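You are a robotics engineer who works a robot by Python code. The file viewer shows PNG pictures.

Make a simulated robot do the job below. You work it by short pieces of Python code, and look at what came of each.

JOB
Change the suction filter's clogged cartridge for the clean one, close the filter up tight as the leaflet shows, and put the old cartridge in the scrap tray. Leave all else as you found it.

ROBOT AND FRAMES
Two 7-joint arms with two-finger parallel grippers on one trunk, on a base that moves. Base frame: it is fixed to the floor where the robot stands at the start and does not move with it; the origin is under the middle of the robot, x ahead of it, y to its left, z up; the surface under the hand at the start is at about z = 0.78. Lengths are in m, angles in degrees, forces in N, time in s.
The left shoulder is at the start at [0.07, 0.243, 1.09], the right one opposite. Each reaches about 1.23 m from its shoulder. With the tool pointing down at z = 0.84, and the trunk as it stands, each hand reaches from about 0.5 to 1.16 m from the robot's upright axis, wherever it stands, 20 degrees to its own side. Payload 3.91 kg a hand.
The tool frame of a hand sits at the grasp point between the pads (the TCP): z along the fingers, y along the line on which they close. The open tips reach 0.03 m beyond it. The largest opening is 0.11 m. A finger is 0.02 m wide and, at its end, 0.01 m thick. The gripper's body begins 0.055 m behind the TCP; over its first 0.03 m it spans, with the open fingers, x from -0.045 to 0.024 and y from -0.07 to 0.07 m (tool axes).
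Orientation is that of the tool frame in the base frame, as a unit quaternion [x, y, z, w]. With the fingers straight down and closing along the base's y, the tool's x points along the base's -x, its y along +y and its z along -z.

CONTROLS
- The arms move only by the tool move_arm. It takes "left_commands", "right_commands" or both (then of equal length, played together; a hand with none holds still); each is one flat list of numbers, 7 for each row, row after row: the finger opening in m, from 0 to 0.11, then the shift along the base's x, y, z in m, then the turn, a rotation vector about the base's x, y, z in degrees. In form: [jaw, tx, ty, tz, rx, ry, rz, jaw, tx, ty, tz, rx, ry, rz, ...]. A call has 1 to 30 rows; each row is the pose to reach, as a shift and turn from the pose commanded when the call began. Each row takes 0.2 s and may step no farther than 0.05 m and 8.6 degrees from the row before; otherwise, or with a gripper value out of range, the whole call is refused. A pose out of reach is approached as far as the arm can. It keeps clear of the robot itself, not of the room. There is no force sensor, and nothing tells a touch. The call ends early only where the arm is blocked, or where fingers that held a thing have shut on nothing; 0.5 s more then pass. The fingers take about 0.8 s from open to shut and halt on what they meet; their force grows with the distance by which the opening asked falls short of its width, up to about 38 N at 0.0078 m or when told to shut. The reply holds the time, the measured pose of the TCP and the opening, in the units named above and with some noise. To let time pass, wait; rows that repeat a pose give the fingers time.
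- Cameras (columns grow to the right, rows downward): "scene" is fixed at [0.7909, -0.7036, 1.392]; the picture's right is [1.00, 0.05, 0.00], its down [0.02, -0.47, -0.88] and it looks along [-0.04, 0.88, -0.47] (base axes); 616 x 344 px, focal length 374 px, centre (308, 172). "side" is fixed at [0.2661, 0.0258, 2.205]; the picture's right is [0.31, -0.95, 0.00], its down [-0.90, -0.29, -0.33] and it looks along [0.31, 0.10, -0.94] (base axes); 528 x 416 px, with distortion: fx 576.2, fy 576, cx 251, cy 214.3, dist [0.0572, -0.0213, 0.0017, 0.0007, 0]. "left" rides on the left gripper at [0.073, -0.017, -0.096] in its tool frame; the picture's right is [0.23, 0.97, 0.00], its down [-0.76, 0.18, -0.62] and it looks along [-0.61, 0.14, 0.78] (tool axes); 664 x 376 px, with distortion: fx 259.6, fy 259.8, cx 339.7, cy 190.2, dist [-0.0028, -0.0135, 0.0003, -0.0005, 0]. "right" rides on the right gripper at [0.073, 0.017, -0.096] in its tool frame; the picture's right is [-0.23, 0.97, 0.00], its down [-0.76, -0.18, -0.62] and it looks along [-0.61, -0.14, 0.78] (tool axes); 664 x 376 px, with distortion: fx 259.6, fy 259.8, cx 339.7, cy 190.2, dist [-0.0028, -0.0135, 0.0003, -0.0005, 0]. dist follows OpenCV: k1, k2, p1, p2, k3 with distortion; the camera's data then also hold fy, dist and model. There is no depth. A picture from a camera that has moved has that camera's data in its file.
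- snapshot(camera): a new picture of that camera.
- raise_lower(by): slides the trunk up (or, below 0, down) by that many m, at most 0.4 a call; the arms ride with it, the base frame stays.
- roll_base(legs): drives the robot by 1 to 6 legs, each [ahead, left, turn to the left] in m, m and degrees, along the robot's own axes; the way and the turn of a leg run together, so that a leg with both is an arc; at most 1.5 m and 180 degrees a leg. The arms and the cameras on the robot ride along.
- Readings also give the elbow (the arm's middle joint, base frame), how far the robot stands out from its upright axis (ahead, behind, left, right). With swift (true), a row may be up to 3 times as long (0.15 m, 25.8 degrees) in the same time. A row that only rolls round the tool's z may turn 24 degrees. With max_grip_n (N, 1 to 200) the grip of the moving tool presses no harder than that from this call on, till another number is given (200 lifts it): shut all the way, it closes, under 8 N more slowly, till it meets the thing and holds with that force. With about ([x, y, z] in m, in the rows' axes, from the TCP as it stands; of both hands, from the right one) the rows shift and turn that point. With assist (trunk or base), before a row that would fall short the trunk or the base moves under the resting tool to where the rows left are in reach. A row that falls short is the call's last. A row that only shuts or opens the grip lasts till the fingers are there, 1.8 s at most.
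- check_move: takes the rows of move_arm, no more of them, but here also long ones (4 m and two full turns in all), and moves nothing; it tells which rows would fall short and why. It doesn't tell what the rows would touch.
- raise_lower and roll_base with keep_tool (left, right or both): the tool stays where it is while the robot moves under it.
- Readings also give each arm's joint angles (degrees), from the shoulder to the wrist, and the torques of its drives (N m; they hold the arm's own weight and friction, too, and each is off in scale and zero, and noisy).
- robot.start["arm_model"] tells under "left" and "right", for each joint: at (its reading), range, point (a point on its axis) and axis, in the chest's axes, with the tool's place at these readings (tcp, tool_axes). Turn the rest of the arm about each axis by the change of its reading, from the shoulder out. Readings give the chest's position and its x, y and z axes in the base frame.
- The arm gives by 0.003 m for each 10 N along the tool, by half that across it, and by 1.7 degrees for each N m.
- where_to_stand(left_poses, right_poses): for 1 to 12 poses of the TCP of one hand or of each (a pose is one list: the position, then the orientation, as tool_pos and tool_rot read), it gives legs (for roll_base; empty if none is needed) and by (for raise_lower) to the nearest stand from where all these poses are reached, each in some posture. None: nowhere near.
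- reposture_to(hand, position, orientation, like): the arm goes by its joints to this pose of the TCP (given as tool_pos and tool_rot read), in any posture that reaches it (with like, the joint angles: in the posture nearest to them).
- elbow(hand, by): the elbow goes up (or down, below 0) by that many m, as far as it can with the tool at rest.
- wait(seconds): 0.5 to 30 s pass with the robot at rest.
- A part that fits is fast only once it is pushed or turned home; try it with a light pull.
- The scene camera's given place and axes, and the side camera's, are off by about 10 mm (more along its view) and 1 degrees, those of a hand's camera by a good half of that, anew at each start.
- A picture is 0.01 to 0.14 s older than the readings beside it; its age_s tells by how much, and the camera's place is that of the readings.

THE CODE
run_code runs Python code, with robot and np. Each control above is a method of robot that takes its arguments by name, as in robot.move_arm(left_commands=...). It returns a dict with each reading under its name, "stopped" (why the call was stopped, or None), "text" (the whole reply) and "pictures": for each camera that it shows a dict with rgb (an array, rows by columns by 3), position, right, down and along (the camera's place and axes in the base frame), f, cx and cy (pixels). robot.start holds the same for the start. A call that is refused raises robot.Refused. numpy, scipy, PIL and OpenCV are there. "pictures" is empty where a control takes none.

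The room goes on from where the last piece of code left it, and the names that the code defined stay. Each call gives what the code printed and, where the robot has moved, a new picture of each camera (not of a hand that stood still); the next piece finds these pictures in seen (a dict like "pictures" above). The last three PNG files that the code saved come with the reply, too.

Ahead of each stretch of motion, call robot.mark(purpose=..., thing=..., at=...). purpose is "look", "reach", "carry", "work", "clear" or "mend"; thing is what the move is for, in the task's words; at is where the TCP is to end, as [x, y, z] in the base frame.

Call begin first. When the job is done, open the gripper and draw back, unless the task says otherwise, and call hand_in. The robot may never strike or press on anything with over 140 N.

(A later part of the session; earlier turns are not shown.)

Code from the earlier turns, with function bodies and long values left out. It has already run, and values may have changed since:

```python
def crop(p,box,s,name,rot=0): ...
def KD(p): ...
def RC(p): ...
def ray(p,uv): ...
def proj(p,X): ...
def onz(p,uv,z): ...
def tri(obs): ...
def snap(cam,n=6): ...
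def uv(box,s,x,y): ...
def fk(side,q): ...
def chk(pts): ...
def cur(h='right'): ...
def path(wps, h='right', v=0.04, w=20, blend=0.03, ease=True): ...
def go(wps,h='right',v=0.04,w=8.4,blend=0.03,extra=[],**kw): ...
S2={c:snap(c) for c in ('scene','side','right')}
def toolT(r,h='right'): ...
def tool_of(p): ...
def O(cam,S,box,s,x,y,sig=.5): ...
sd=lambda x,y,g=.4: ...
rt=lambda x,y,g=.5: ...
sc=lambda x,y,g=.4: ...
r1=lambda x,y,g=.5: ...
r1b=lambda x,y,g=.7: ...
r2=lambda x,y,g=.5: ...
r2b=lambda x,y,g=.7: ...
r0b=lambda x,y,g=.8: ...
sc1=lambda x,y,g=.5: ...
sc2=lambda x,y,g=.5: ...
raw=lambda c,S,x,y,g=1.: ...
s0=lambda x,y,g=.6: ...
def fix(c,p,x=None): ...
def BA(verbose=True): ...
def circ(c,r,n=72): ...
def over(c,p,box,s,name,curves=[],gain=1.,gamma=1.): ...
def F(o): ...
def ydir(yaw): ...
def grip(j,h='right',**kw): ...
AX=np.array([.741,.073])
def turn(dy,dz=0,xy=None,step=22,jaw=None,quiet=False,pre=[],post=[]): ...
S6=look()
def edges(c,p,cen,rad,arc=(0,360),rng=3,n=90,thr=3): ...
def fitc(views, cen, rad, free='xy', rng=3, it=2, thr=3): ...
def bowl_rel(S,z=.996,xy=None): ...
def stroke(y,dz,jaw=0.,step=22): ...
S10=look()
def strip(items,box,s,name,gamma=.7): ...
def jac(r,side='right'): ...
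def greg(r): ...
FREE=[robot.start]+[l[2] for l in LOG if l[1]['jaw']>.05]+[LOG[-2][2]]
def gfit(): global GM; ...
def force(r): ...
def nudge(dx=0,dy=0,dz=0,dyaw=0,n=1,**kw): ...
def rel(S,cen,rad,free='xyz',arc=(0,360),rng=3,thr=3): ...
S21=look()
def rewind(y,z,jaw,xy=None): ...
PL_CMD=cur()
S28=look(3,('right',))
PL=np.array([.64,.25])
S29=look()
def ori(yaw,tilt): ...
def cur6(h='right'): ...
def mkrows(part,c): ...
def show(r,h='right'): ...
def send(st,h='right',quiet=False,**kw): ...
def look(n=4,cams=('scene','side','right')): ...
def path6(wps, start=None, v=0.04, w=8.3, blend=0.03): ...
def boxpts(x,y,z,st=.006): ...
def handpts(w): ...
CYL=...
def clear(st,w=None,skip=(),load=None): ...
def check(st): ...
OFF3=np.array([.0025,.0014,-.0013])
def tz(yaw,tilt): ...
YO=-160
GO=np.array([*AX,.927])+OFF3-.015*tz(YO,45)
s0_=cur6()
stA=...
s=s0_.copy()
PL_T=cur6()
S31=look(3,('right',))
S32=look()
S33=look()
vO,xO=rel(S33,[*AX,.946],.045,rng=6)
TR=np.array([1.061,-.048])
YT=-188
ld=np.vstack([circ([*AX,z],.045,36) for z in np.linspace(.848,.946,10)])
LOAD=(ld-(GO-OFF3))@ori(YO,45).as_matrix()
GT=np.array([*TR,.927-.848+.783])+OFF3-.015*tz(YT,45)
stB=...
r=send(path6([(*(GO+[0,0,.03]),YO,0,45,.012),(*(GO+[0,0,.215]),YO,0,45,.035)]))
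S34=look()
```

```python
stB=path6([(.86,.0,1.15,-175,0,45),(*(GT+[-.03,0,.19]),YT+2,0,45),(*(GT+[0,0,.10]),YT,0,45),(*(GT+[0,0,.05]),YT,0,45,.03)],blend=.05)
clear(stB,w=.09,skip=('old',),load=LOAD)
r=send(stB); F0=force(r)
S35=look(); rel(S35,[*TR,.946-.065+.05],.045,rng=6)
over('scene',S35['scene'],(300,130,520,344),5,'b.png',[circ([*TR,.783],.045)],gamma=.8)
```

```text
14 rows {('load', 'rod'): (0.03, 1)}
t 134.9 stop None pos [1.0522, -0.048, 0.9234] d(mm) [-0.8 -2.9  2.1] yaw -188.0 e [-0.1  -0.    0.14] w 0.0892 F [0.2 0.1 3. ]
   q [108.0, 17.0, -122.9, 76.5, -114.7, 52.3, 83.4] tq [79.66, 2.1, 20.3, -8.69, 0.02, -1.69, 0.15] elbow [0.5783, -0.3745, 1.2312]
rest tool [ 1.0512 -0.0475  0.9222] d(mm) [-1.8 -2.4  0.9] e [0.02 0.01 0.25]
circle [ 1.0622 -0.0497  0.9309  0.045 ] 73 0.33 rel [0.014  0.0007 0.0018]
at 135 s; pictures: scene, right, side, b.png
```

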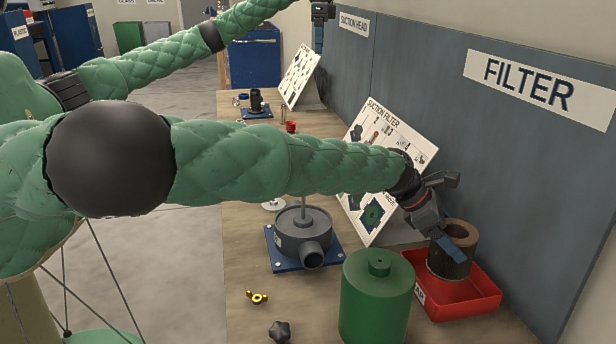

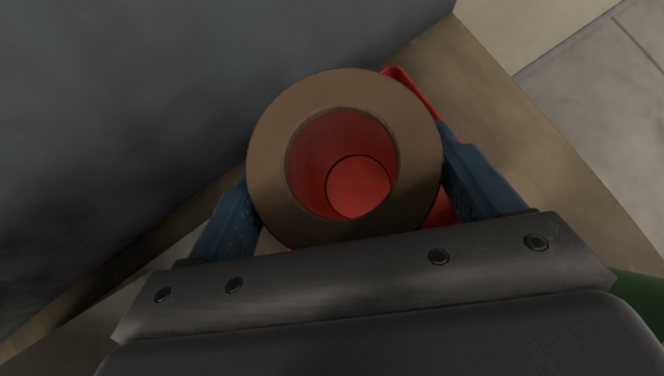

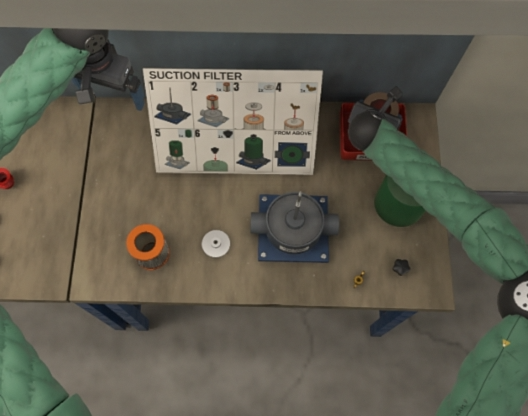

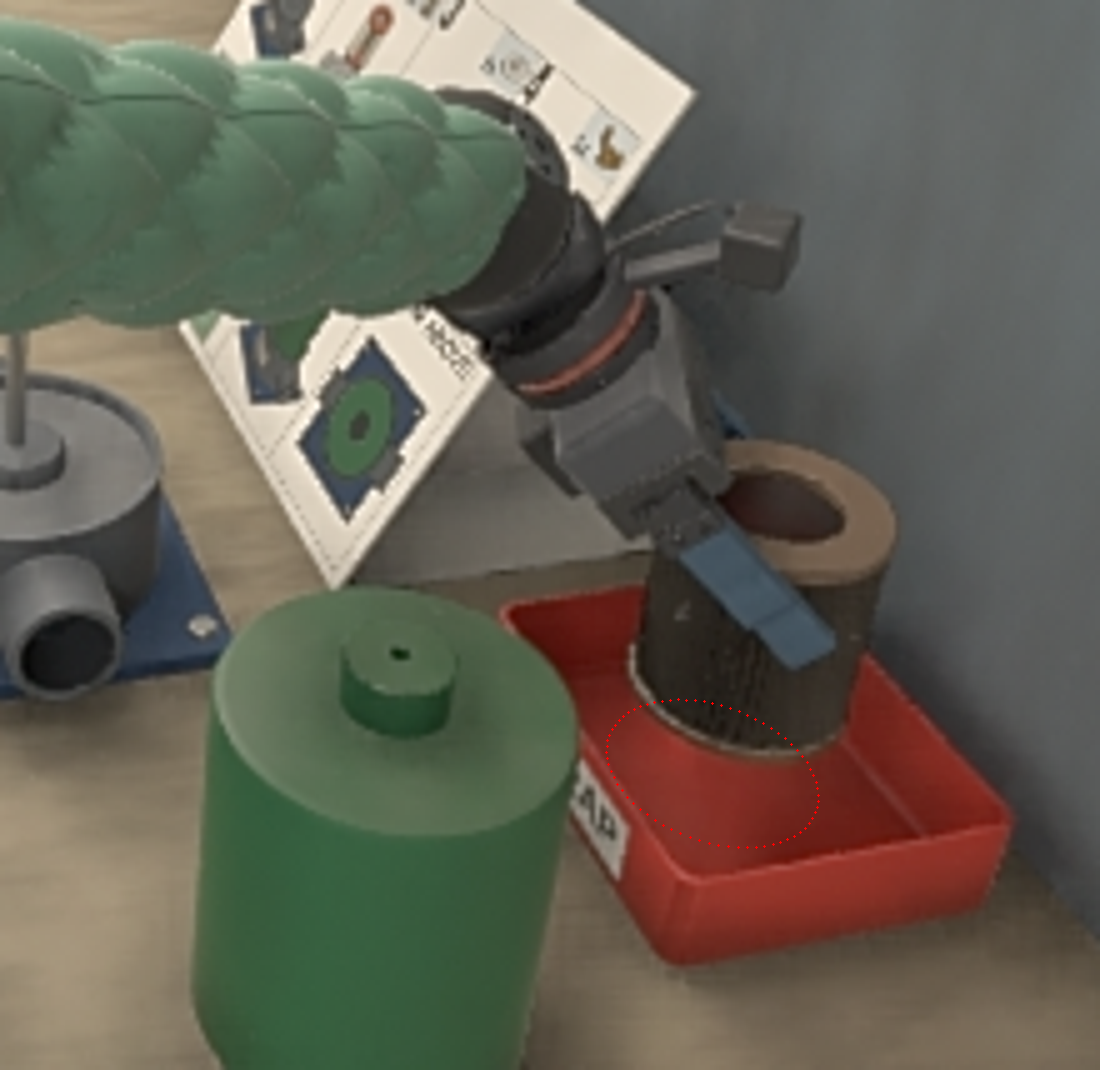

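```python
r=send(path6([(*(GT+[0,0,.012]),YT,0,45,.025),(*(GT+[0,0,-.0025]),YT,0,45,.008)]))
S36=look(); rel(S36,[*TR,.946-.067],.045,rng=6)
NC=np.array([.567,.398]); YN=-135
print(fitc([('scene',S34['scene']),('side',S35['side']),('right',S32['right']),('right',S21['right']),('right',S10['right']),('right',S6['right']),('right',S2['right'])],[*NC,.876],.045,'xyzr'))
```

```text
t 136.2 stop None pos [1.0506, -0.0489, 0.8721] d(mm) [-2.4 -3.8  3.3] yaw -188.0 e [-0.04 -0.11  0.3 ] w 0.0892 F [-0.8 -0.8 -3. ]
   q [104.9, 16.5, -124.1, 76.0, -118.3, 50.7, 86.5] tq [73.95, 2.74, 17.52, -6.23, 0.42, -1.81, 0.18] elbow [0.5845, -0.3662, 1.2054]
rest tool [ 1.0512 -0.0482  0.8716] d(mm) [-1.8 -3.1  2.8] e [0.05 0.04 0.31]
circle [ 1.0625 -0.0504  0.8803  0.045 ] 74 0.2 rel [0.0143 0.0006 0.0019]
(array([0.567 , 0.398 , 0.8753, 0.0449]), 552, 0.36)
at 136 s; pictures: scene, right, side
```

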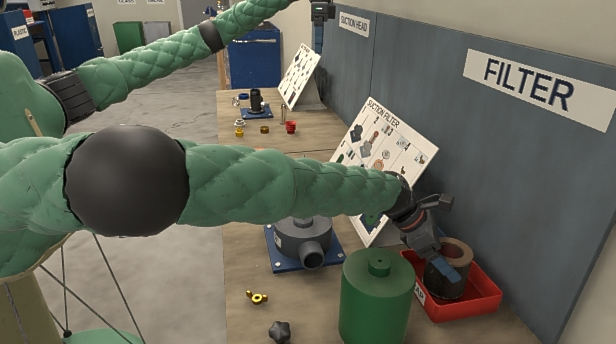

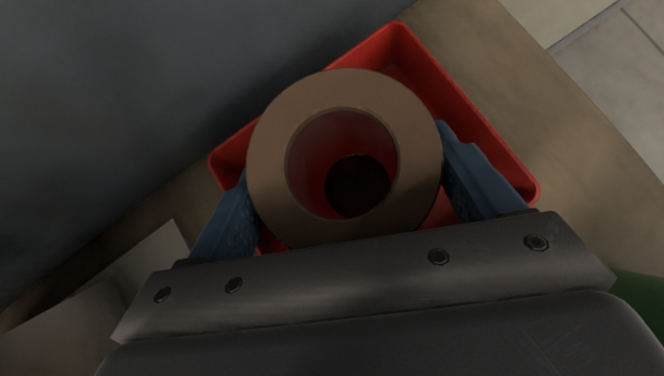

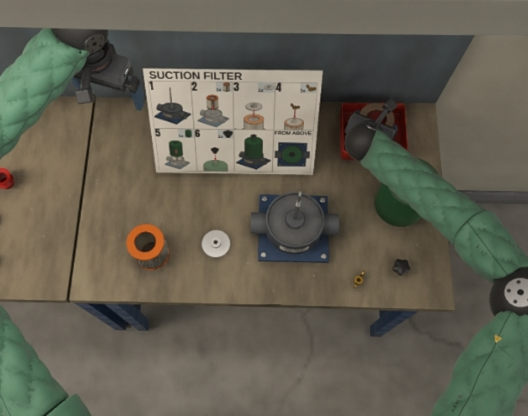

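```python
CYL['old']=(1.062,-.05,.045,.78,.881)
GN=np.array([*NC,.8755-.019])+OFF3-.015*tz(YN,45)
s0_=cur6(); s0_[2]+=.0015; s0_[4]=.11
stC=path6([(1.015,-.04,.96,YT+2,.11,45,.03),(.86,.03,1.115,-170,.11,45),(.67,.19,1.105,-150,.11,45),(*(GN-.11*tz(YN,45)),YN,.11,45),(*(GN-.055*tz(YN,45)),YN,.11,45,.025)],start=s0_,blend=.05)
clear(stC); check(stC+[np.array([*GN,YN,.11,45])])
robot.mark(purpose='clear',thing='old cartridge',at=[1.015,-.04,.96])
r=send([s0_],max_grip_n=200); FREE.append(r)
robot.mark(purpose='reach',thing='clean cartridge',at=[float(x) for x in GN-OFF3])
r=send(stC); FREE.append(r); gfit()
S37=look(); vN,xN=rel(S37,[*NC,.8755],.045,rng=6)
over('right',S37['right'],(180,0,520,260),3.5,'a.png',[circ(vN[:3],.045)],gamma=.8)
```

```text
25 rows {('fing', 'old'): (0.006, 0), ('body', 'old'): (0.036, 0), ('body', 'bowl'): (0.022, 0), ('wrist', 'bowl'): (0.033, 0), ('fing', 'new'): (0.016, 24)}
every row is in reach
t 136.8 stop None pos [1.0519, -0.0488, 0.8706] d(mm) [-1.1 -3.7  0.3] yaw -188.0 e [-0.03  0.1   0.29] w 0.1098 F [-2.4 -1.6  1.6]
   q [104.9, 16.4, -124.1, 75.9, -118.2, 50.8, 86.4] tq [78.4, 3.23, 18.68, -7.12, 0.04, -1.63, 0.24] elbow [0.5854, -0.3658, 1.2034]
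t 142.2 stop None pos [0.531, 0.3615, 0.9047] d(mm) [-3.5 -2.9  0. ] yaw -135.0 e [-0.02  0.03  0.2 ] w 0.1098 F [-1.2 -0.1  1.1]
   q [112.6, -5.5, -110.7, 115.3, -131.2, 55.1, 98.5] tq [55.11, 13.36, 19.98, -3.21, 0.05, -1.42, 0.18] elbow [0.5694, -0.1563, 1.2847]
rest tool [0.5323 0.3636 0.9059] d(mm) [-2.2 -0.8  1.2] e [0.   0.09 0.18]
circle [0.5696 0.3999 0.8769 0.045 ] 90 0.14 rel [0.0163 0.0009 0.0573]
at 142 s; pictures: scene, right, side, a.png
```

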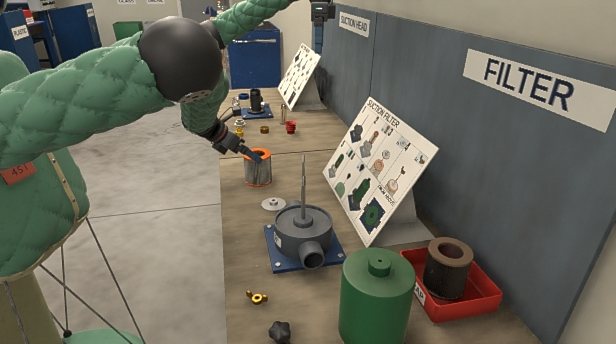

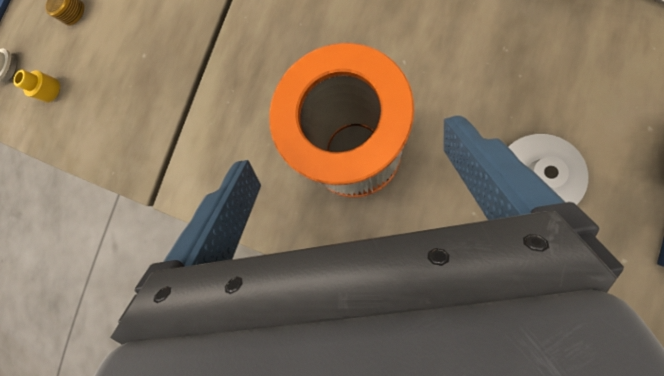

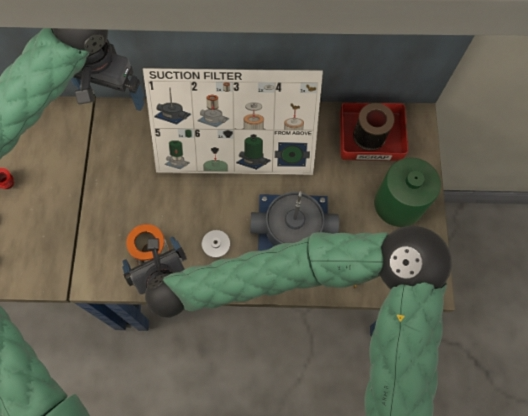

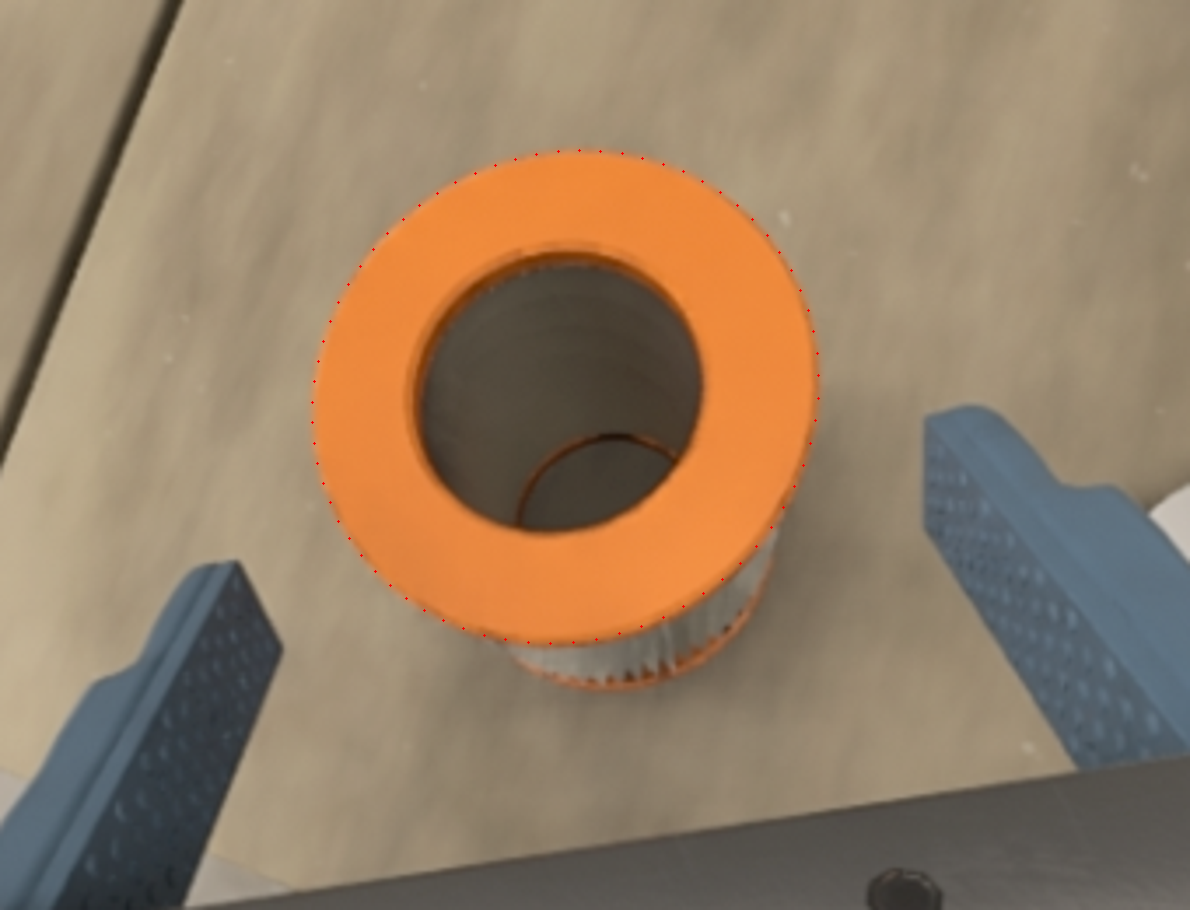

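```python
GN=cur6()[:3]+ori(YN,45).as_matrix()@(xN-[.0151,.001,.0013])
r=send(path6([(*GN,YN,.11,45,.02)]))
r=grip(0.,max_grip_n=28)
S38=look(3,('right',)); v,x38=rel(S38,vN[:3],.045,rng=6)
CYL.pop('new')
stD=path6([(*(GN+[0,0,.07]),YN,0,45,.03),(.64,.25,1.13,-146,0,45),(*(GO+[-.015,.03,.235]),YO+2,0,45),(*(GO+[0,0,.205]),YO,0,45,.025)],blend=.04)
clear(stD,w=.09,load=LOAD); check(stD)
if abs(r['right_grip_width']-.089)<.003:
    robot.mark(purpose='carry',thing='clean cartridge onto the filter',at=[float(x) for x in GO-OFF3])
    r=send(stD)
    S39=look(); v,x39=rel(S39,[*AX,.946+.205],.045,rng=6)
    strip([S34['right'],S39['right']],(240,60,450,260),3.3,'a.png',gamma=.8)
    over('scene',S39['scene'],(230,70,360,270),5.5,'b.png',[circ([*AX,.849+.205],.045),circ([*AX,.946+.205],.045)],gamma=.8)
```

```text
t 143.4 stop None pos [0.5607, 0.3912, 0.8665] d(mm) [-2.3 -1.9  0.5] yaw -135.0 e [-0.21  0.23  0.15] w 0.1098 F [-0.2  1.4 -0.6]
   q [109.1, -8.2, -113.1, 109.3, -133.3, 52.8, 97.2] tq [56.59, 12.27, 19.94, -3.18, 0.1, -1.38, 0.19] elbow [0.5778, -0.1341, 1.2491]
t 144.8 stop None pos [0.5617, 0.3895, 0.8676] d(mm) [-1.3 -3.6  1.6] yaw -135.0 e [-0.03  0.18  0.07] w 0.0885 F [-0.2  1.6 -5. ]
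   q [109.1, -8.0, -113.0, 109.3, -133.2, 52.7, 97.1] tq [55.03, 10.97, 17.4, -2.45, 0.43, -1.51, 0.21] elbow [0.5767, -0.1332, 1.2481]
rest tool [0.5608 0.3901 0.8672] d(mm) [-2.2 -3.   1.2] e [-0.07  0.18  0.25]
circle [0.5695 0.3978 0.876  0.045 ] 80 0.21 rel [0.0144 0.0007 0.002 ]
16 rows {('load', 'table'): (0.012, 0)}
every row is in reach
t 148.5 stop None pos [0.7314, 0.0688, 1.1422] d(mm) [-2.1 -2.   0.9] yaw -160.0 e [-0.3   0.05 -0.04] w 0.0886 F [-2.3 -3.5  3.8]
   q [129.2, 26.3, -111.2, 115.7, -105.1, 57.3, 78.5] tq [56.04, 2.3, 20.48, -10.56, 0.02, -1.67, 0.09] elbow [0.4646, -0.4521, 1.3968]
rest tool [0.7323 0.0697 1.142 ] d(mm) [-1.3 -1.1  0.7] e [-0.33 -0.08 -0.01]
circle [0.7436 0.0731 1.1508 0.045 ] 74 0.23 rel [0.0145 0.0008 0.0022]
at 148 s; pictures: scene, right, side, a.png, b.png
```

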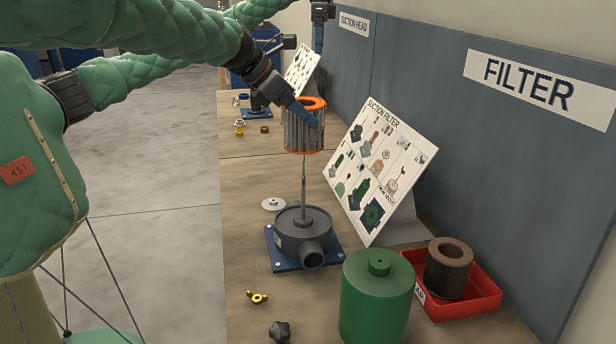

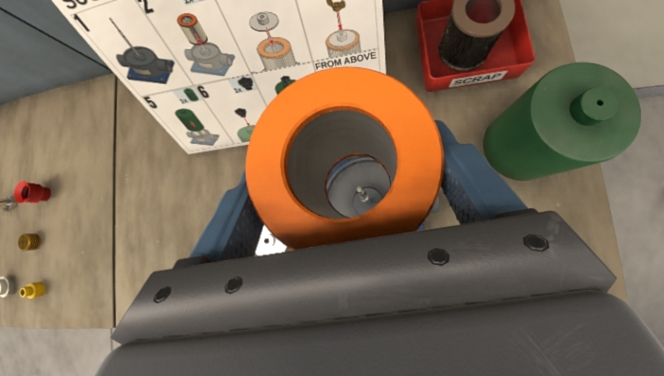

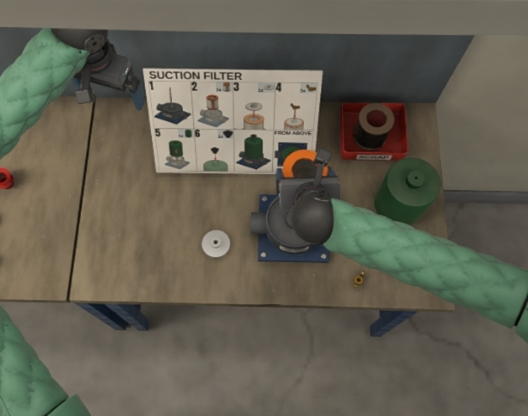

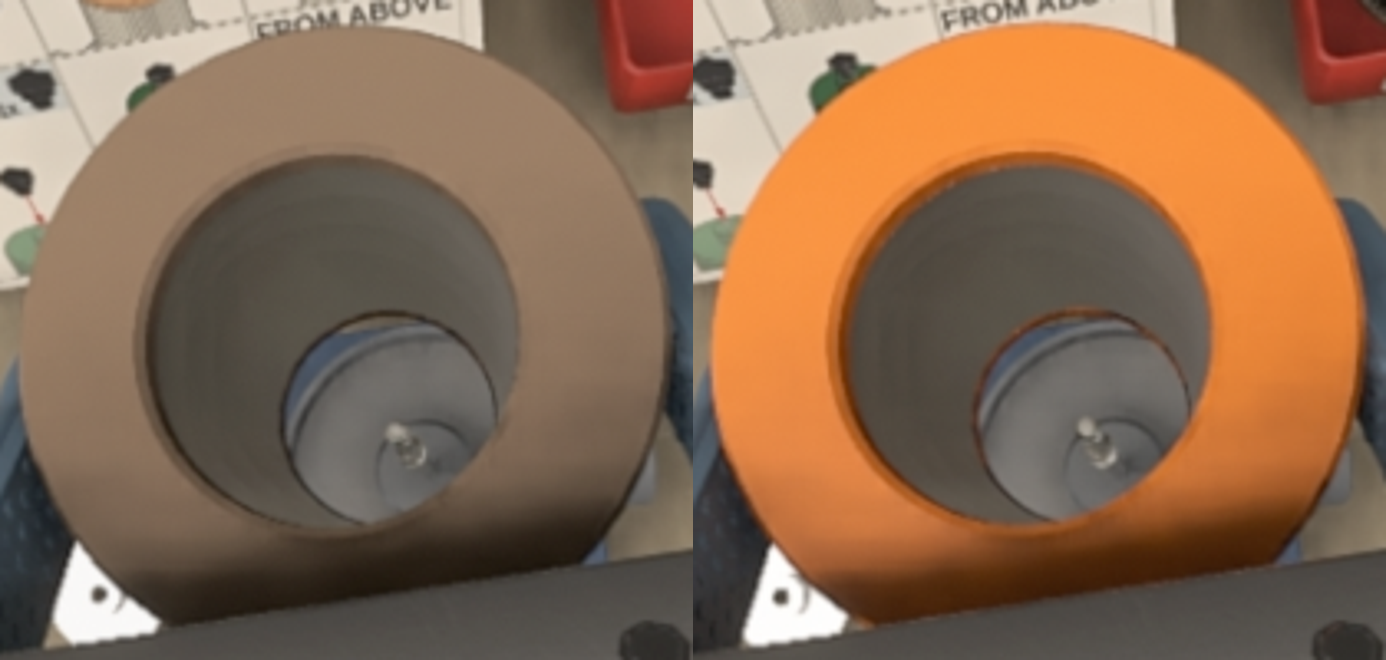

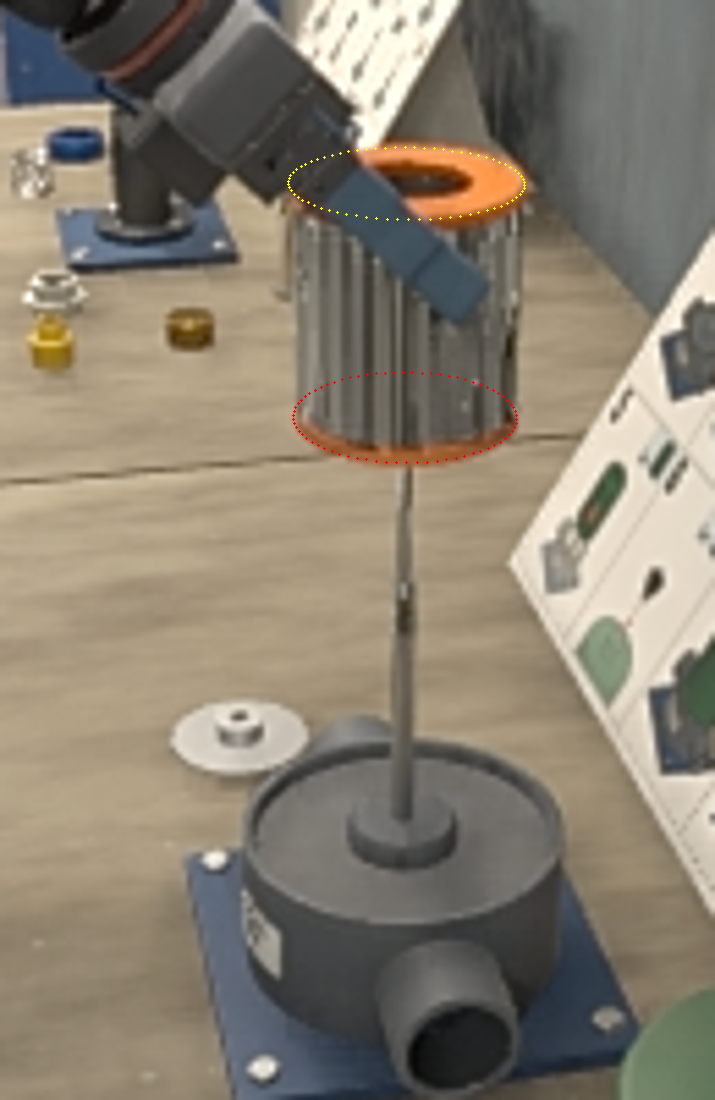

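```python
G2=GO+[-.0005,-.0002,0]
r=send(path6([(*(G2+[0,0,.06]),YO,0,45,.035),(*(G2+[0,0,.015]),YO,0,45,.02)]))
S40=look(); v,x39=rel(S40,[*AX,.946+.015],.045,rng=6)
strip([S33['right'],S40['right']],(305,125,405,230),7,'a.png',gamma=.5)
strip([S33['scene'],S40['scene']],(270,165,340,250),9,'b.png',gamma=.6)
```

```text
t 150.5 stop None pos [0.7325, 0.067, 0.9516] d(mm) [-0.5 -3.6  0.3] yaw -160.0 e [-0.28 -0.06 -0.05] w 0.0886 F [-0.1 -0.   1.4]
   q [116.3, 24.0, -118.0, 119.9, -127.9, 56.5, 93.6] tq [59.67, 1.78, 20.61, -4.41, -0.09, -1.48, 0.25] elbow [0.5329, -0.4333, 1.2975]
rest tool [0.7301 0.0689 0.9533] d(mm) [-2.9 -1.7  2. ] e [-0.26 -0.01  0.09]
circle [0.7418 0.0728 0.9613 0.045 ] 74 0.28 rel [0.0143 0.0004 0.0031]
at 150 s; pictures: scene, right, side, a.png, b.png
```

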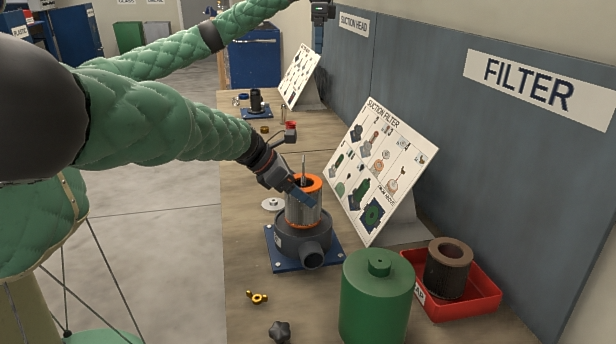

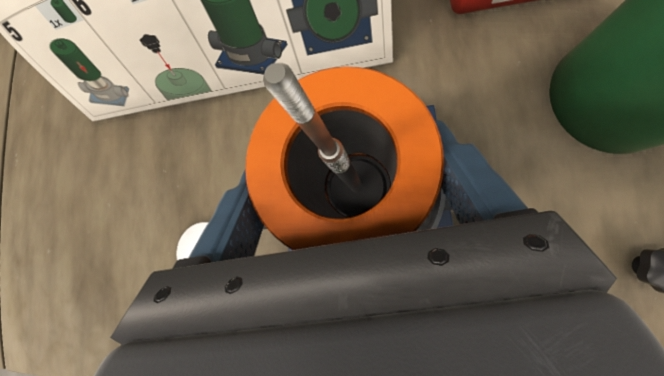

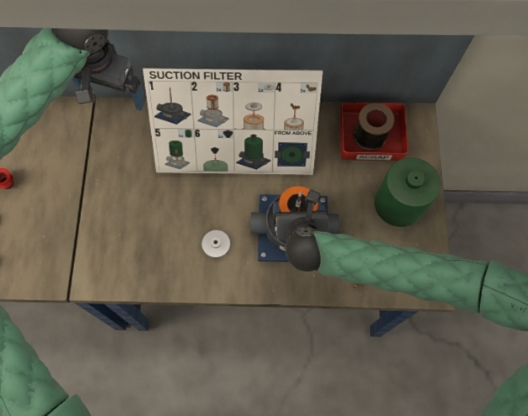

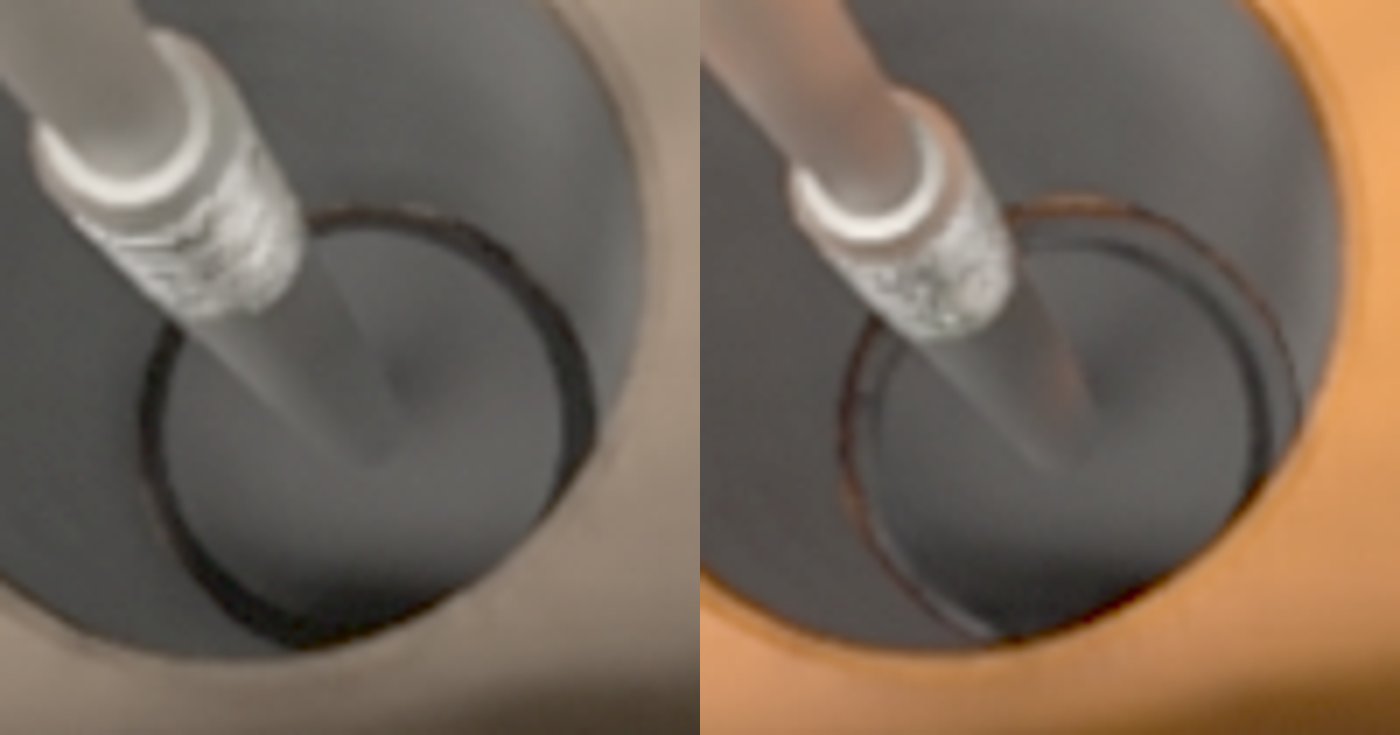

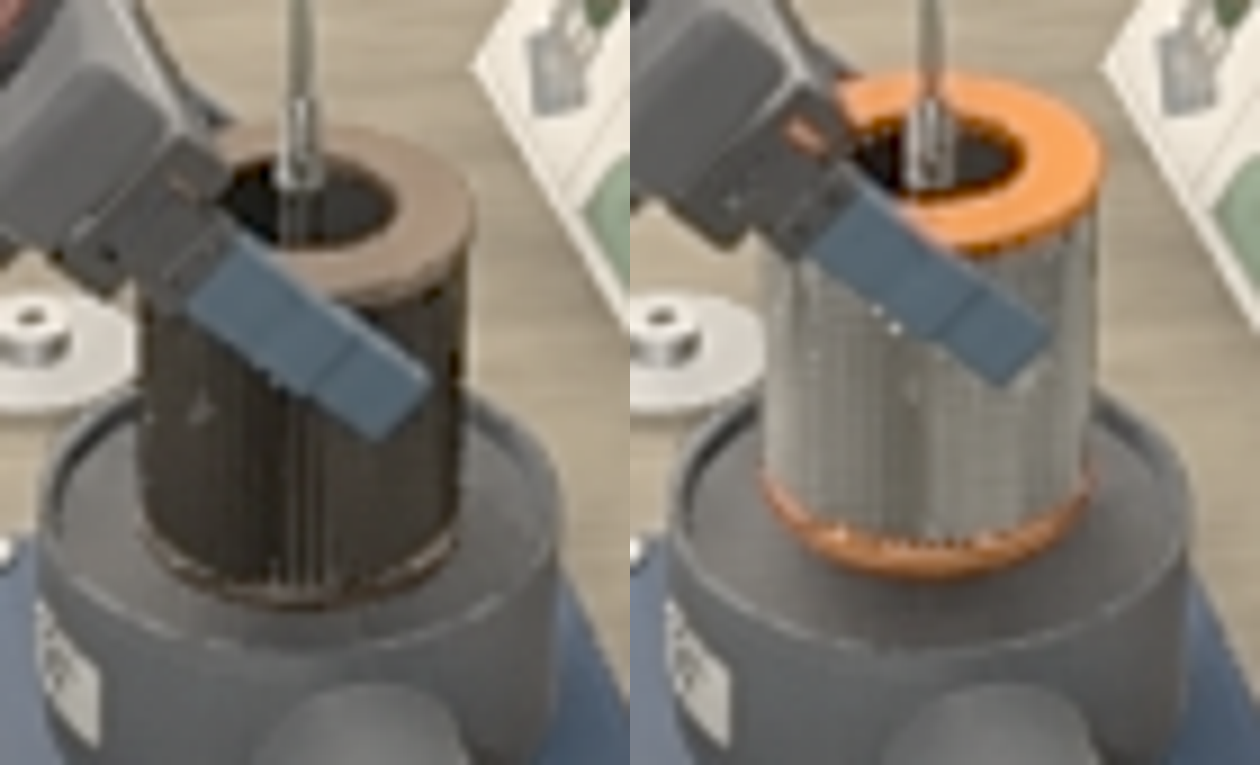

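```python
r=send(path6([(*(G2+[0,0,-.0025]),YO,0,45,.008)]))
S41=look(); v,x39=rel(S41,[*AX,.946],.045,rng=6)
strip([S33['right'],S41['right']],(210,0,450,250),2.9,'a.png',gamma=.6)
strip([S33['scene'],S41['scene']],(270,165,340,250),9,'b.png',gamma=.6)
```

```text
t 151.8 stop None pos [0.7319, 0.0679, 0.9375] d(mm) [-1.1 -2.7  3.7] yaw -160.0 e [-0.04 -0.17  0.05] w 0.0885 F [-4.2 -1.7 -8.7]
   q [115.0, 23.9, -118.5, 119.9, -130.1, 56.6, 94.8] tq [53.0, 0.19, 14.96, 0.25, 0.86, -1.65, 0.19] elbow [0.5372, -0.4287, 1.2871]
rest tool [0.732  0.0689 0.9377] d(mm) [-1.1 -1.6  3.9] e [-0.08 -0.27  0.02]
circle [0.7433 0.0723 0.9465 0.045 ] 73 0.21 rel [0.0146 0.0007 0.0021]
at 152 s; pictures: scene, right, side, a.png, b.png
```

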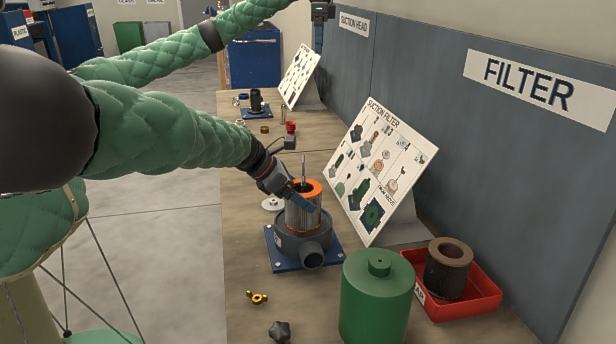

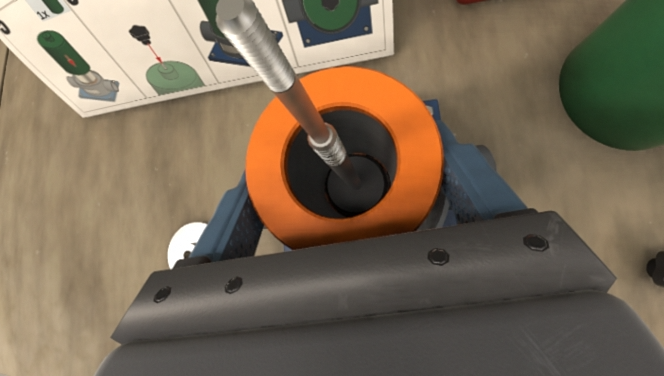

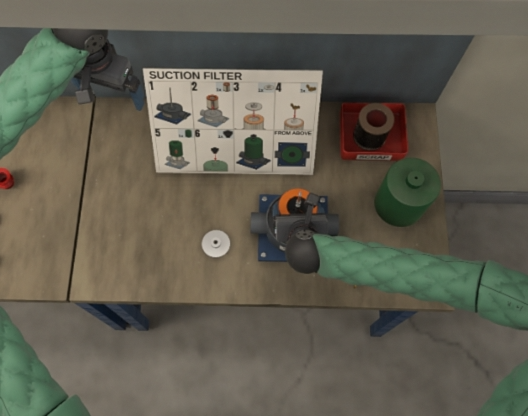

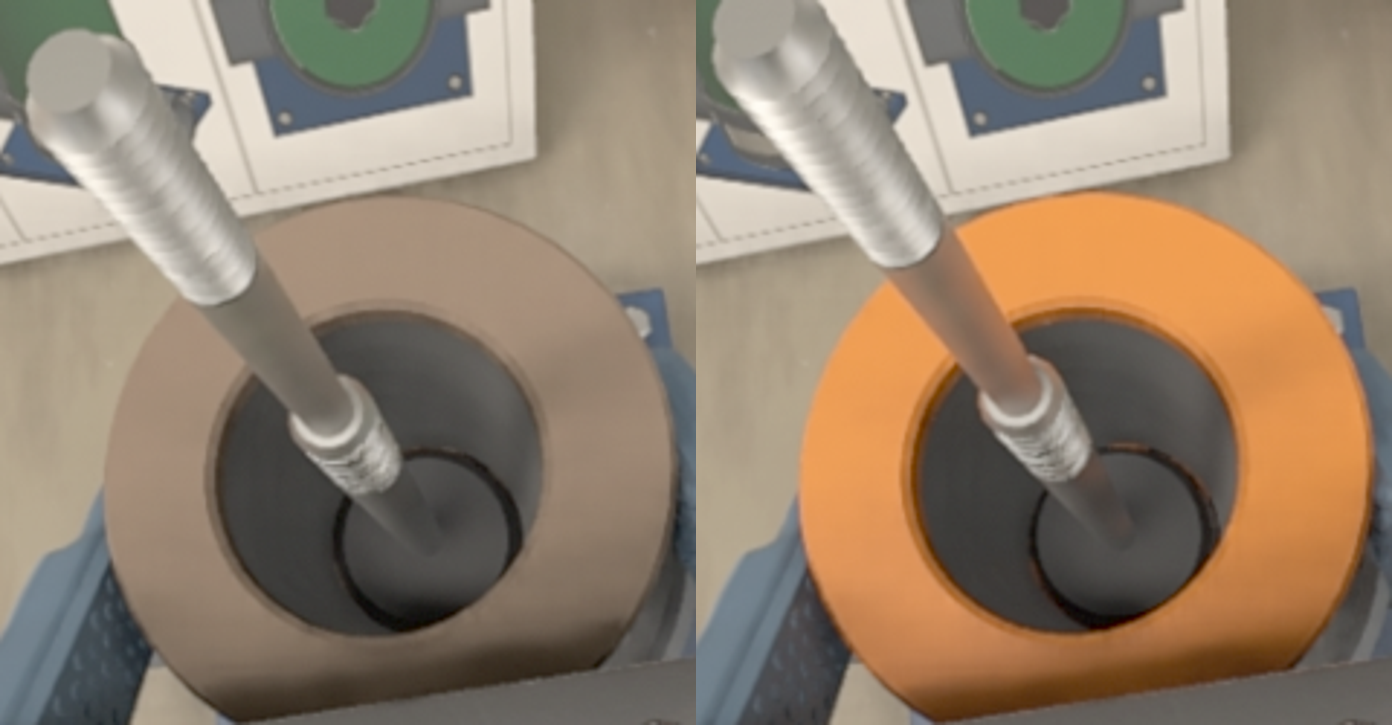

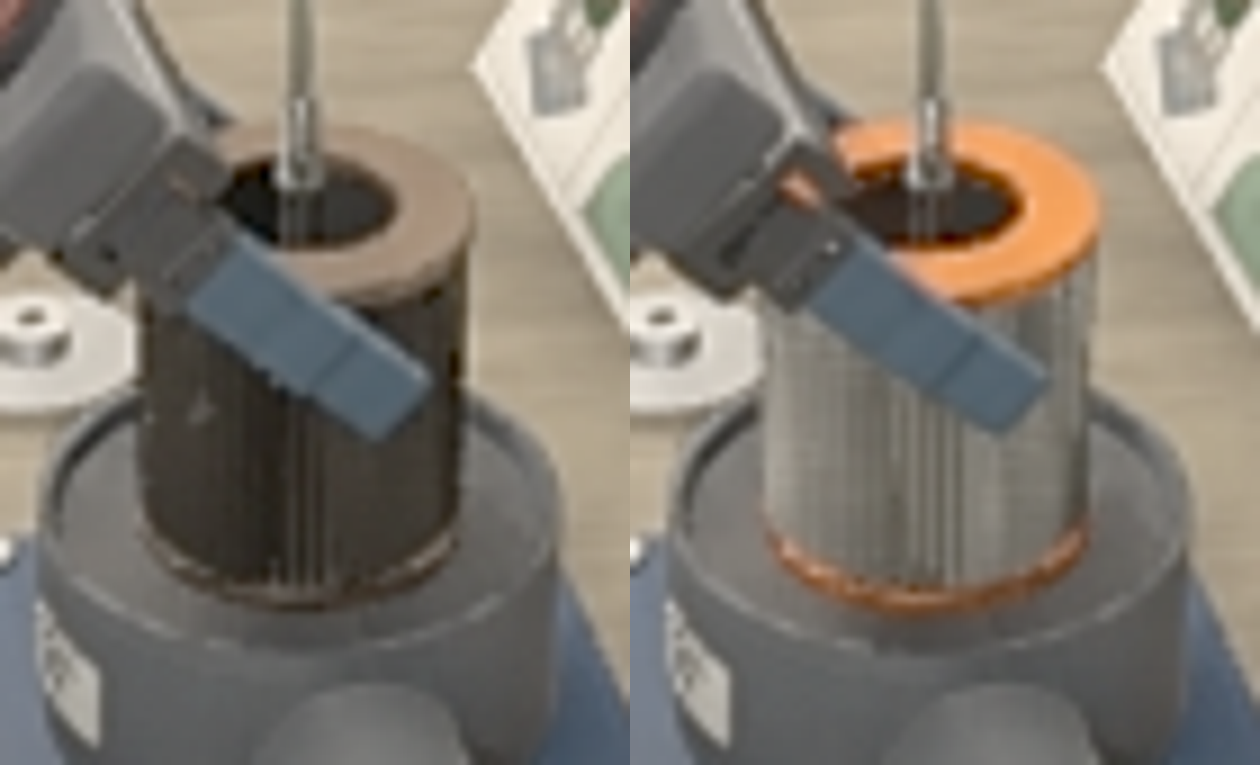

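```python
CYL['new']=(*AX,.045,.84,.947)
robot.mark(purpose='clear',thing='clean cartridge',at=[float(x) for x in GO-.09*tz(YO,45)])
s=np.array([*(GO+[.0003,.0001,0]),YO,0,45]); s0_=s.copy(); s0_[4]=.11
r=send([s,s0_])
stE=path6([(*(GO-.095*tz(YO,45)),YO,.11,43,.03),(.625,.17,1.0,-155,.08,25),(*PL_T[:2],.89,-150,.05,2),(*PL_T[:2],.84,-150,.045,0,.03),(*PL_T[:2],.8185,-150,.045,0,.012)],blend=.035)
clear(stE)
robot.mark(purpose='reach',thing='cover plate',at=[*PL,.82])
r=send(stE,max_grip_n=200); FREE.append(r); gfit()
S42=look(); v,x42=rel(S42,[*PL,.784],.036,rng=5)
strip([S31['right'],S42['right']],(270,60,420,250),4.5,'a.png')
strip([S29['scene'],S42['scene']],(270,165,340,250),9,'b.png',gamma=.6)
```

```text
t 152.5 stop None pos [0.7324, 0.0677, 0.9376] d(mm) [-1.4 -3.2  1.3] yaw -160.0 e [-0.11 -0.03  0.14] w 0.1099 F [-2.5 -2.1  1.9]
   q [115.0, 23.9, -118.5, 119.8, -129.6, 56.4, 94.5] tq [60.54, 2.0, 19.86, -2.74, 0.13, -1.59, 0.13] elbow [0.538, -0.4331, 1.2885]
14 rows {('fing', 'new'): (0.01, 0), ('body', 'rod'): (0.035, 0), ('body', 'new'): (0.036, 0), ('cam', 'rod'): (0.028, 0), ('fing', 'table'): (0.008, 13), ('body', 'portL'): (0.03, 13)}
t 155.9 stop None pos [0.6398, 0.2472, 0.82] d(mm) [-2.2 -3.8  1.5] yaw -150.0 e [-0.16 -0.28 -0.09] w 0.044 F [-0.9 -0.4 -1.1]
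   q [105.0, 0.7, -113.5, 97.1, -77.5, 65.6, 60.8] tq [64.85, 8.54, 21.03, -3.27, 0.53, -1.67, 0.12] elbow [0.5981, -0.2136, 1.2182]
rest tool [0.6401 0.249  0.8197] d(mm) [-1.9 -2.   1.2] e [-0.14 -0.17  0.11]
circle [0.6406 0.2489 0.7845 0.036 ] 79 0.11 rel [0.0003 0.0002 0.0352]
at 156 s; pictures: scene, right, side, a.png, b.png
```

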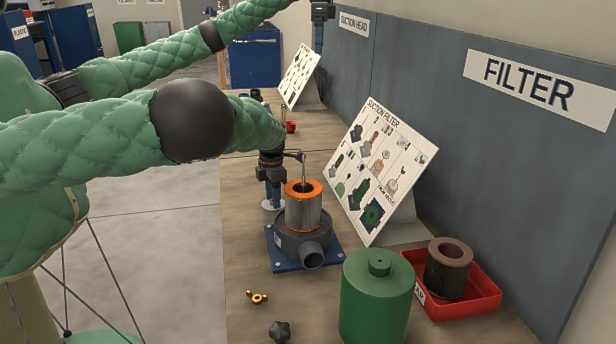

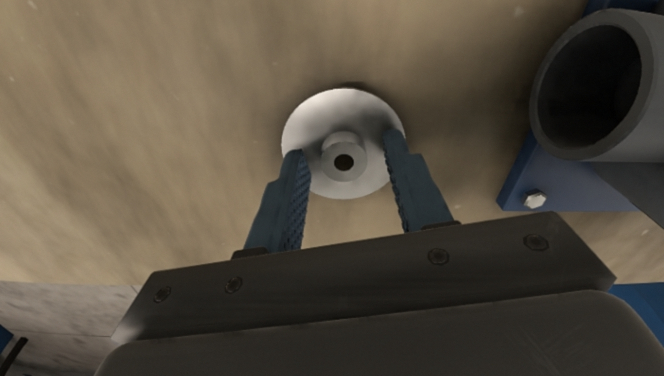

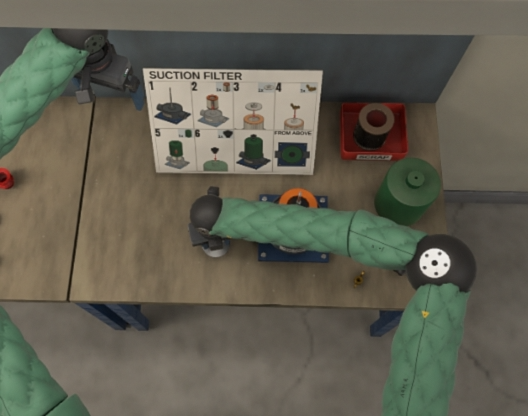

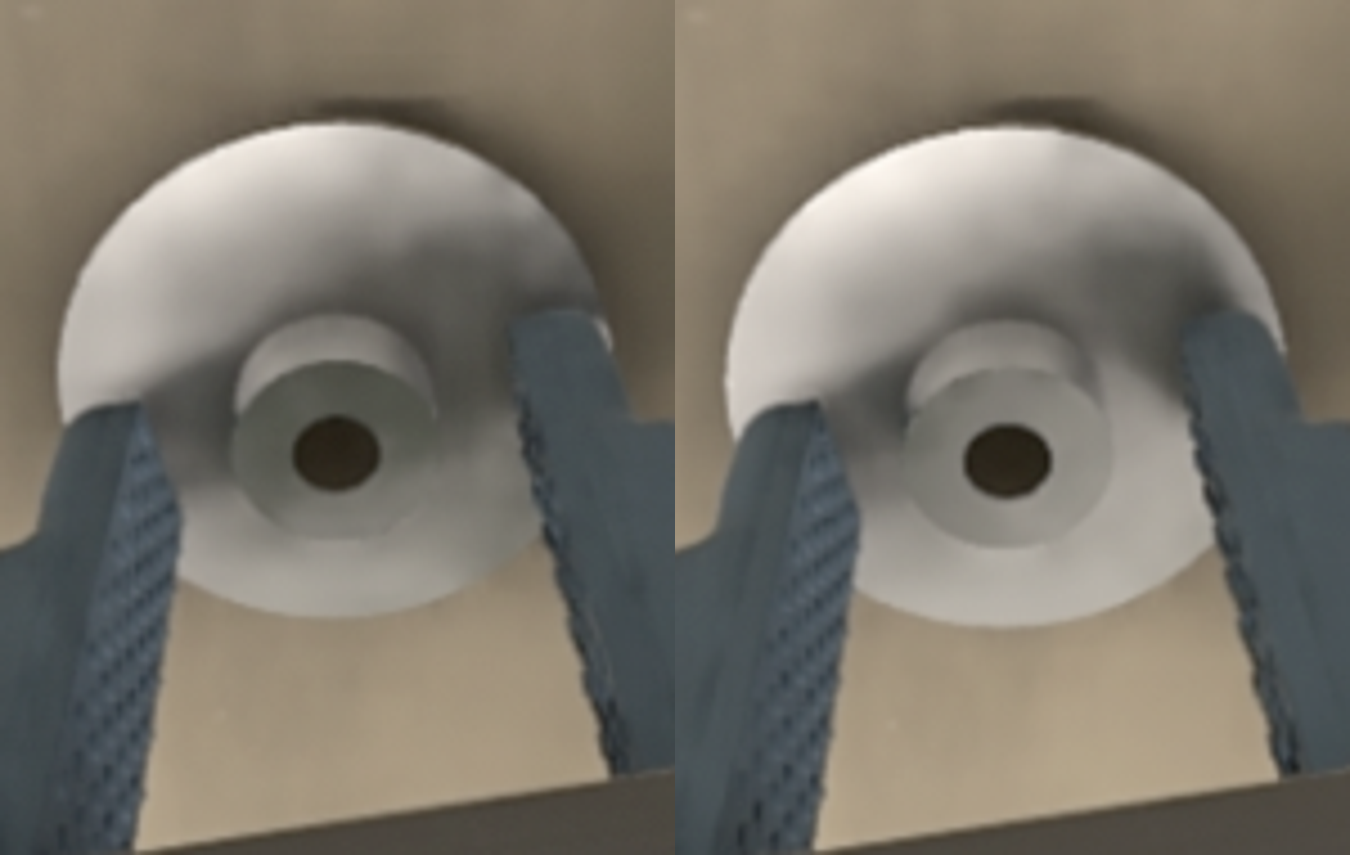

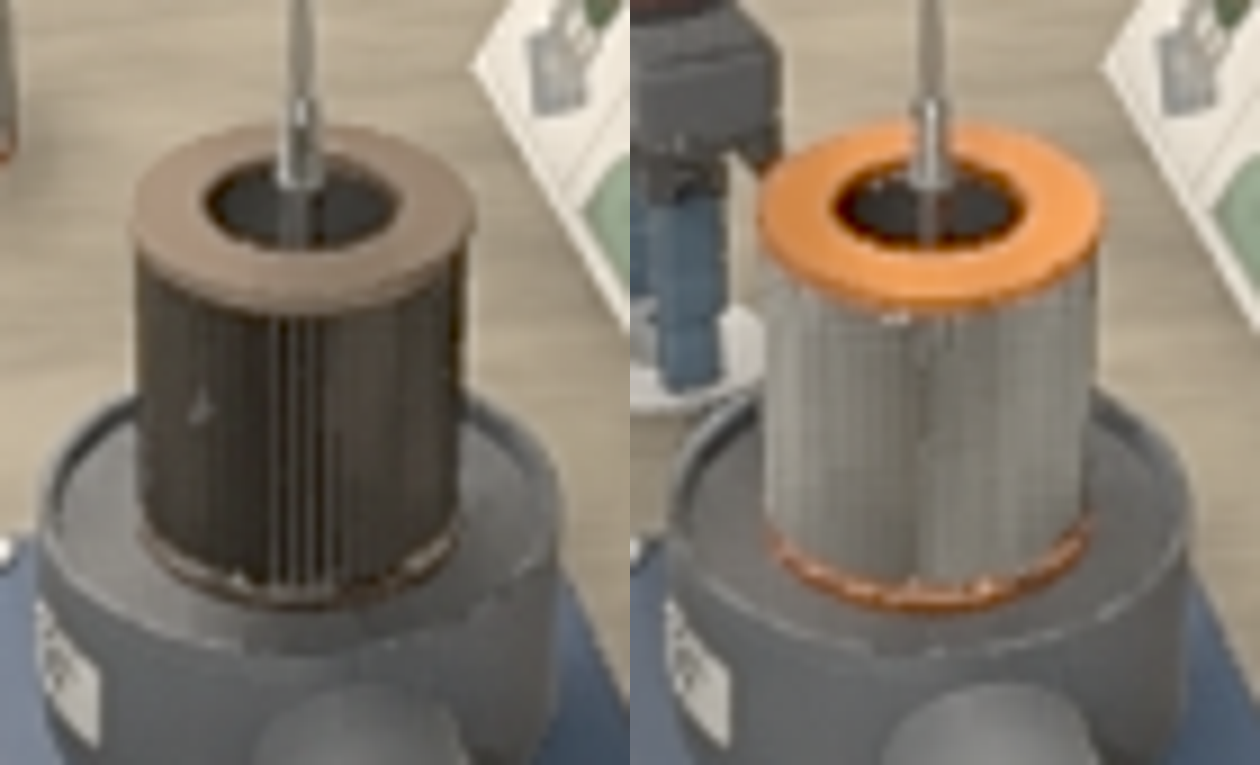

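```python
r=grip(0.)
a=PL_CMD[:2]
robot.mark(purpose='carry',thing='cover plate onto the cartridge',at=[*AX,.986])
stF=path6([(*PL_T[:2],.90,-148,0,0,.03),(.675,.19,1.08,-115,0,0),(*a,1.115,-80,0,0),(*a,1.082,-75,0,0,.015)],blend=.04)
LP=np.array([[.036*np.cos(t),.036*np.sin(t),.04] for t in np.linspace(0,6.28,40)]+[[0,0,.04]])
clear(stF,w=.025,load=LP)
r=send(stF)
S43=look(); rel(S43,[*AX,1.048],.036,rng=5)
for S in (S29,S43,S28): rel(S,[*AX,.946],.045,arc=(25,185),rng=4); rel(S,[*AX,.852],.071,arc=(-20,230),rng=3)
strip([S29['right'],S43['right']],(270,20,420,210),4.5,'a.png')
over('scene',S43['scene'],(270,115,340,220),10,'b.png',[],gamma=.8)
```

```text
t 156.9 stop None pos [0.6399, 0.2467, 0.8203] d(mm) [-2.1 -4.3  1.8] yaw -150.0 e [-0.11 -0.03  0.02] w 0.0249 F [-2.4 -1.5 -1. ]
   q [104.9, 0.8, -113.4, 97.1, -77.4, 65.6, 60.6] tq [64.42, 8.3, 20.85, -2.33, 0.5, -1.73, 0.2] elbow [0.5987, -0.2165, 1.216]
15 rows {('fing', 'table'): (0.023, 0), ('load', 'table'): (0.014, 0), ('load', 'rod'): (0.009, 14), ('fing', 'rod'): (0.019, 14)}
t 160.4 stop None pos [0.7419, 0.0717, 1.0837] d(mm) [-1.7 -2.6  1.7] yaw -75.0 e [-0.14 -0.18 -0.05] w 0.0249 F [ 0.4 -0.2 -1.3]
   q [110.3, 21.0, -95.3, 95.9, -71.6, 89.9, -30.9] tq [66.06, 3.21, 22.28, -5.76, 0.64, -1.56, 0.17] elbow [0.5559, -0.4001, 1.2681]
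rest tool [0.7414 0.0739 1.0828] d(mm) [-2.2 -0.4  0.8] e [-0.12  0.01 -0.01]
circle [0.7419 0.0743 1.0472 0.036 ] 78 0.18 rel [0.0004 0.0007 0.0355]
circle [0.7415 0.0735 0.9393 0.045 ] 90 0.14 rel [0.0005 0.0006 0.1666]
circle [0.7435 0.0715 0.8497 0.071 ] 76 0.16 rel [-0.002   0.0019  0.2561]
circle [0.7416 0.0735 0.9455 0.045 ] 90 0.12 rel [-0.0002  0.0002  0.1373]
circle [0.7421 0.0711 0.8404 0.071 ] 73 0.07 rel [-0.0024  0.0001  0.2424]
circle [0.7414 0.0739 0.9419 0.045 ] 90 0.27 rel [0.0003 0.0003 0.0434]
circle [0.7416 0.0708 0.8445 0.071 ] 75 0.07 rel [-0.0029 -0.0001  0.1408]
at 160 s; pictures: scene, right, side, a.png, b.png
```

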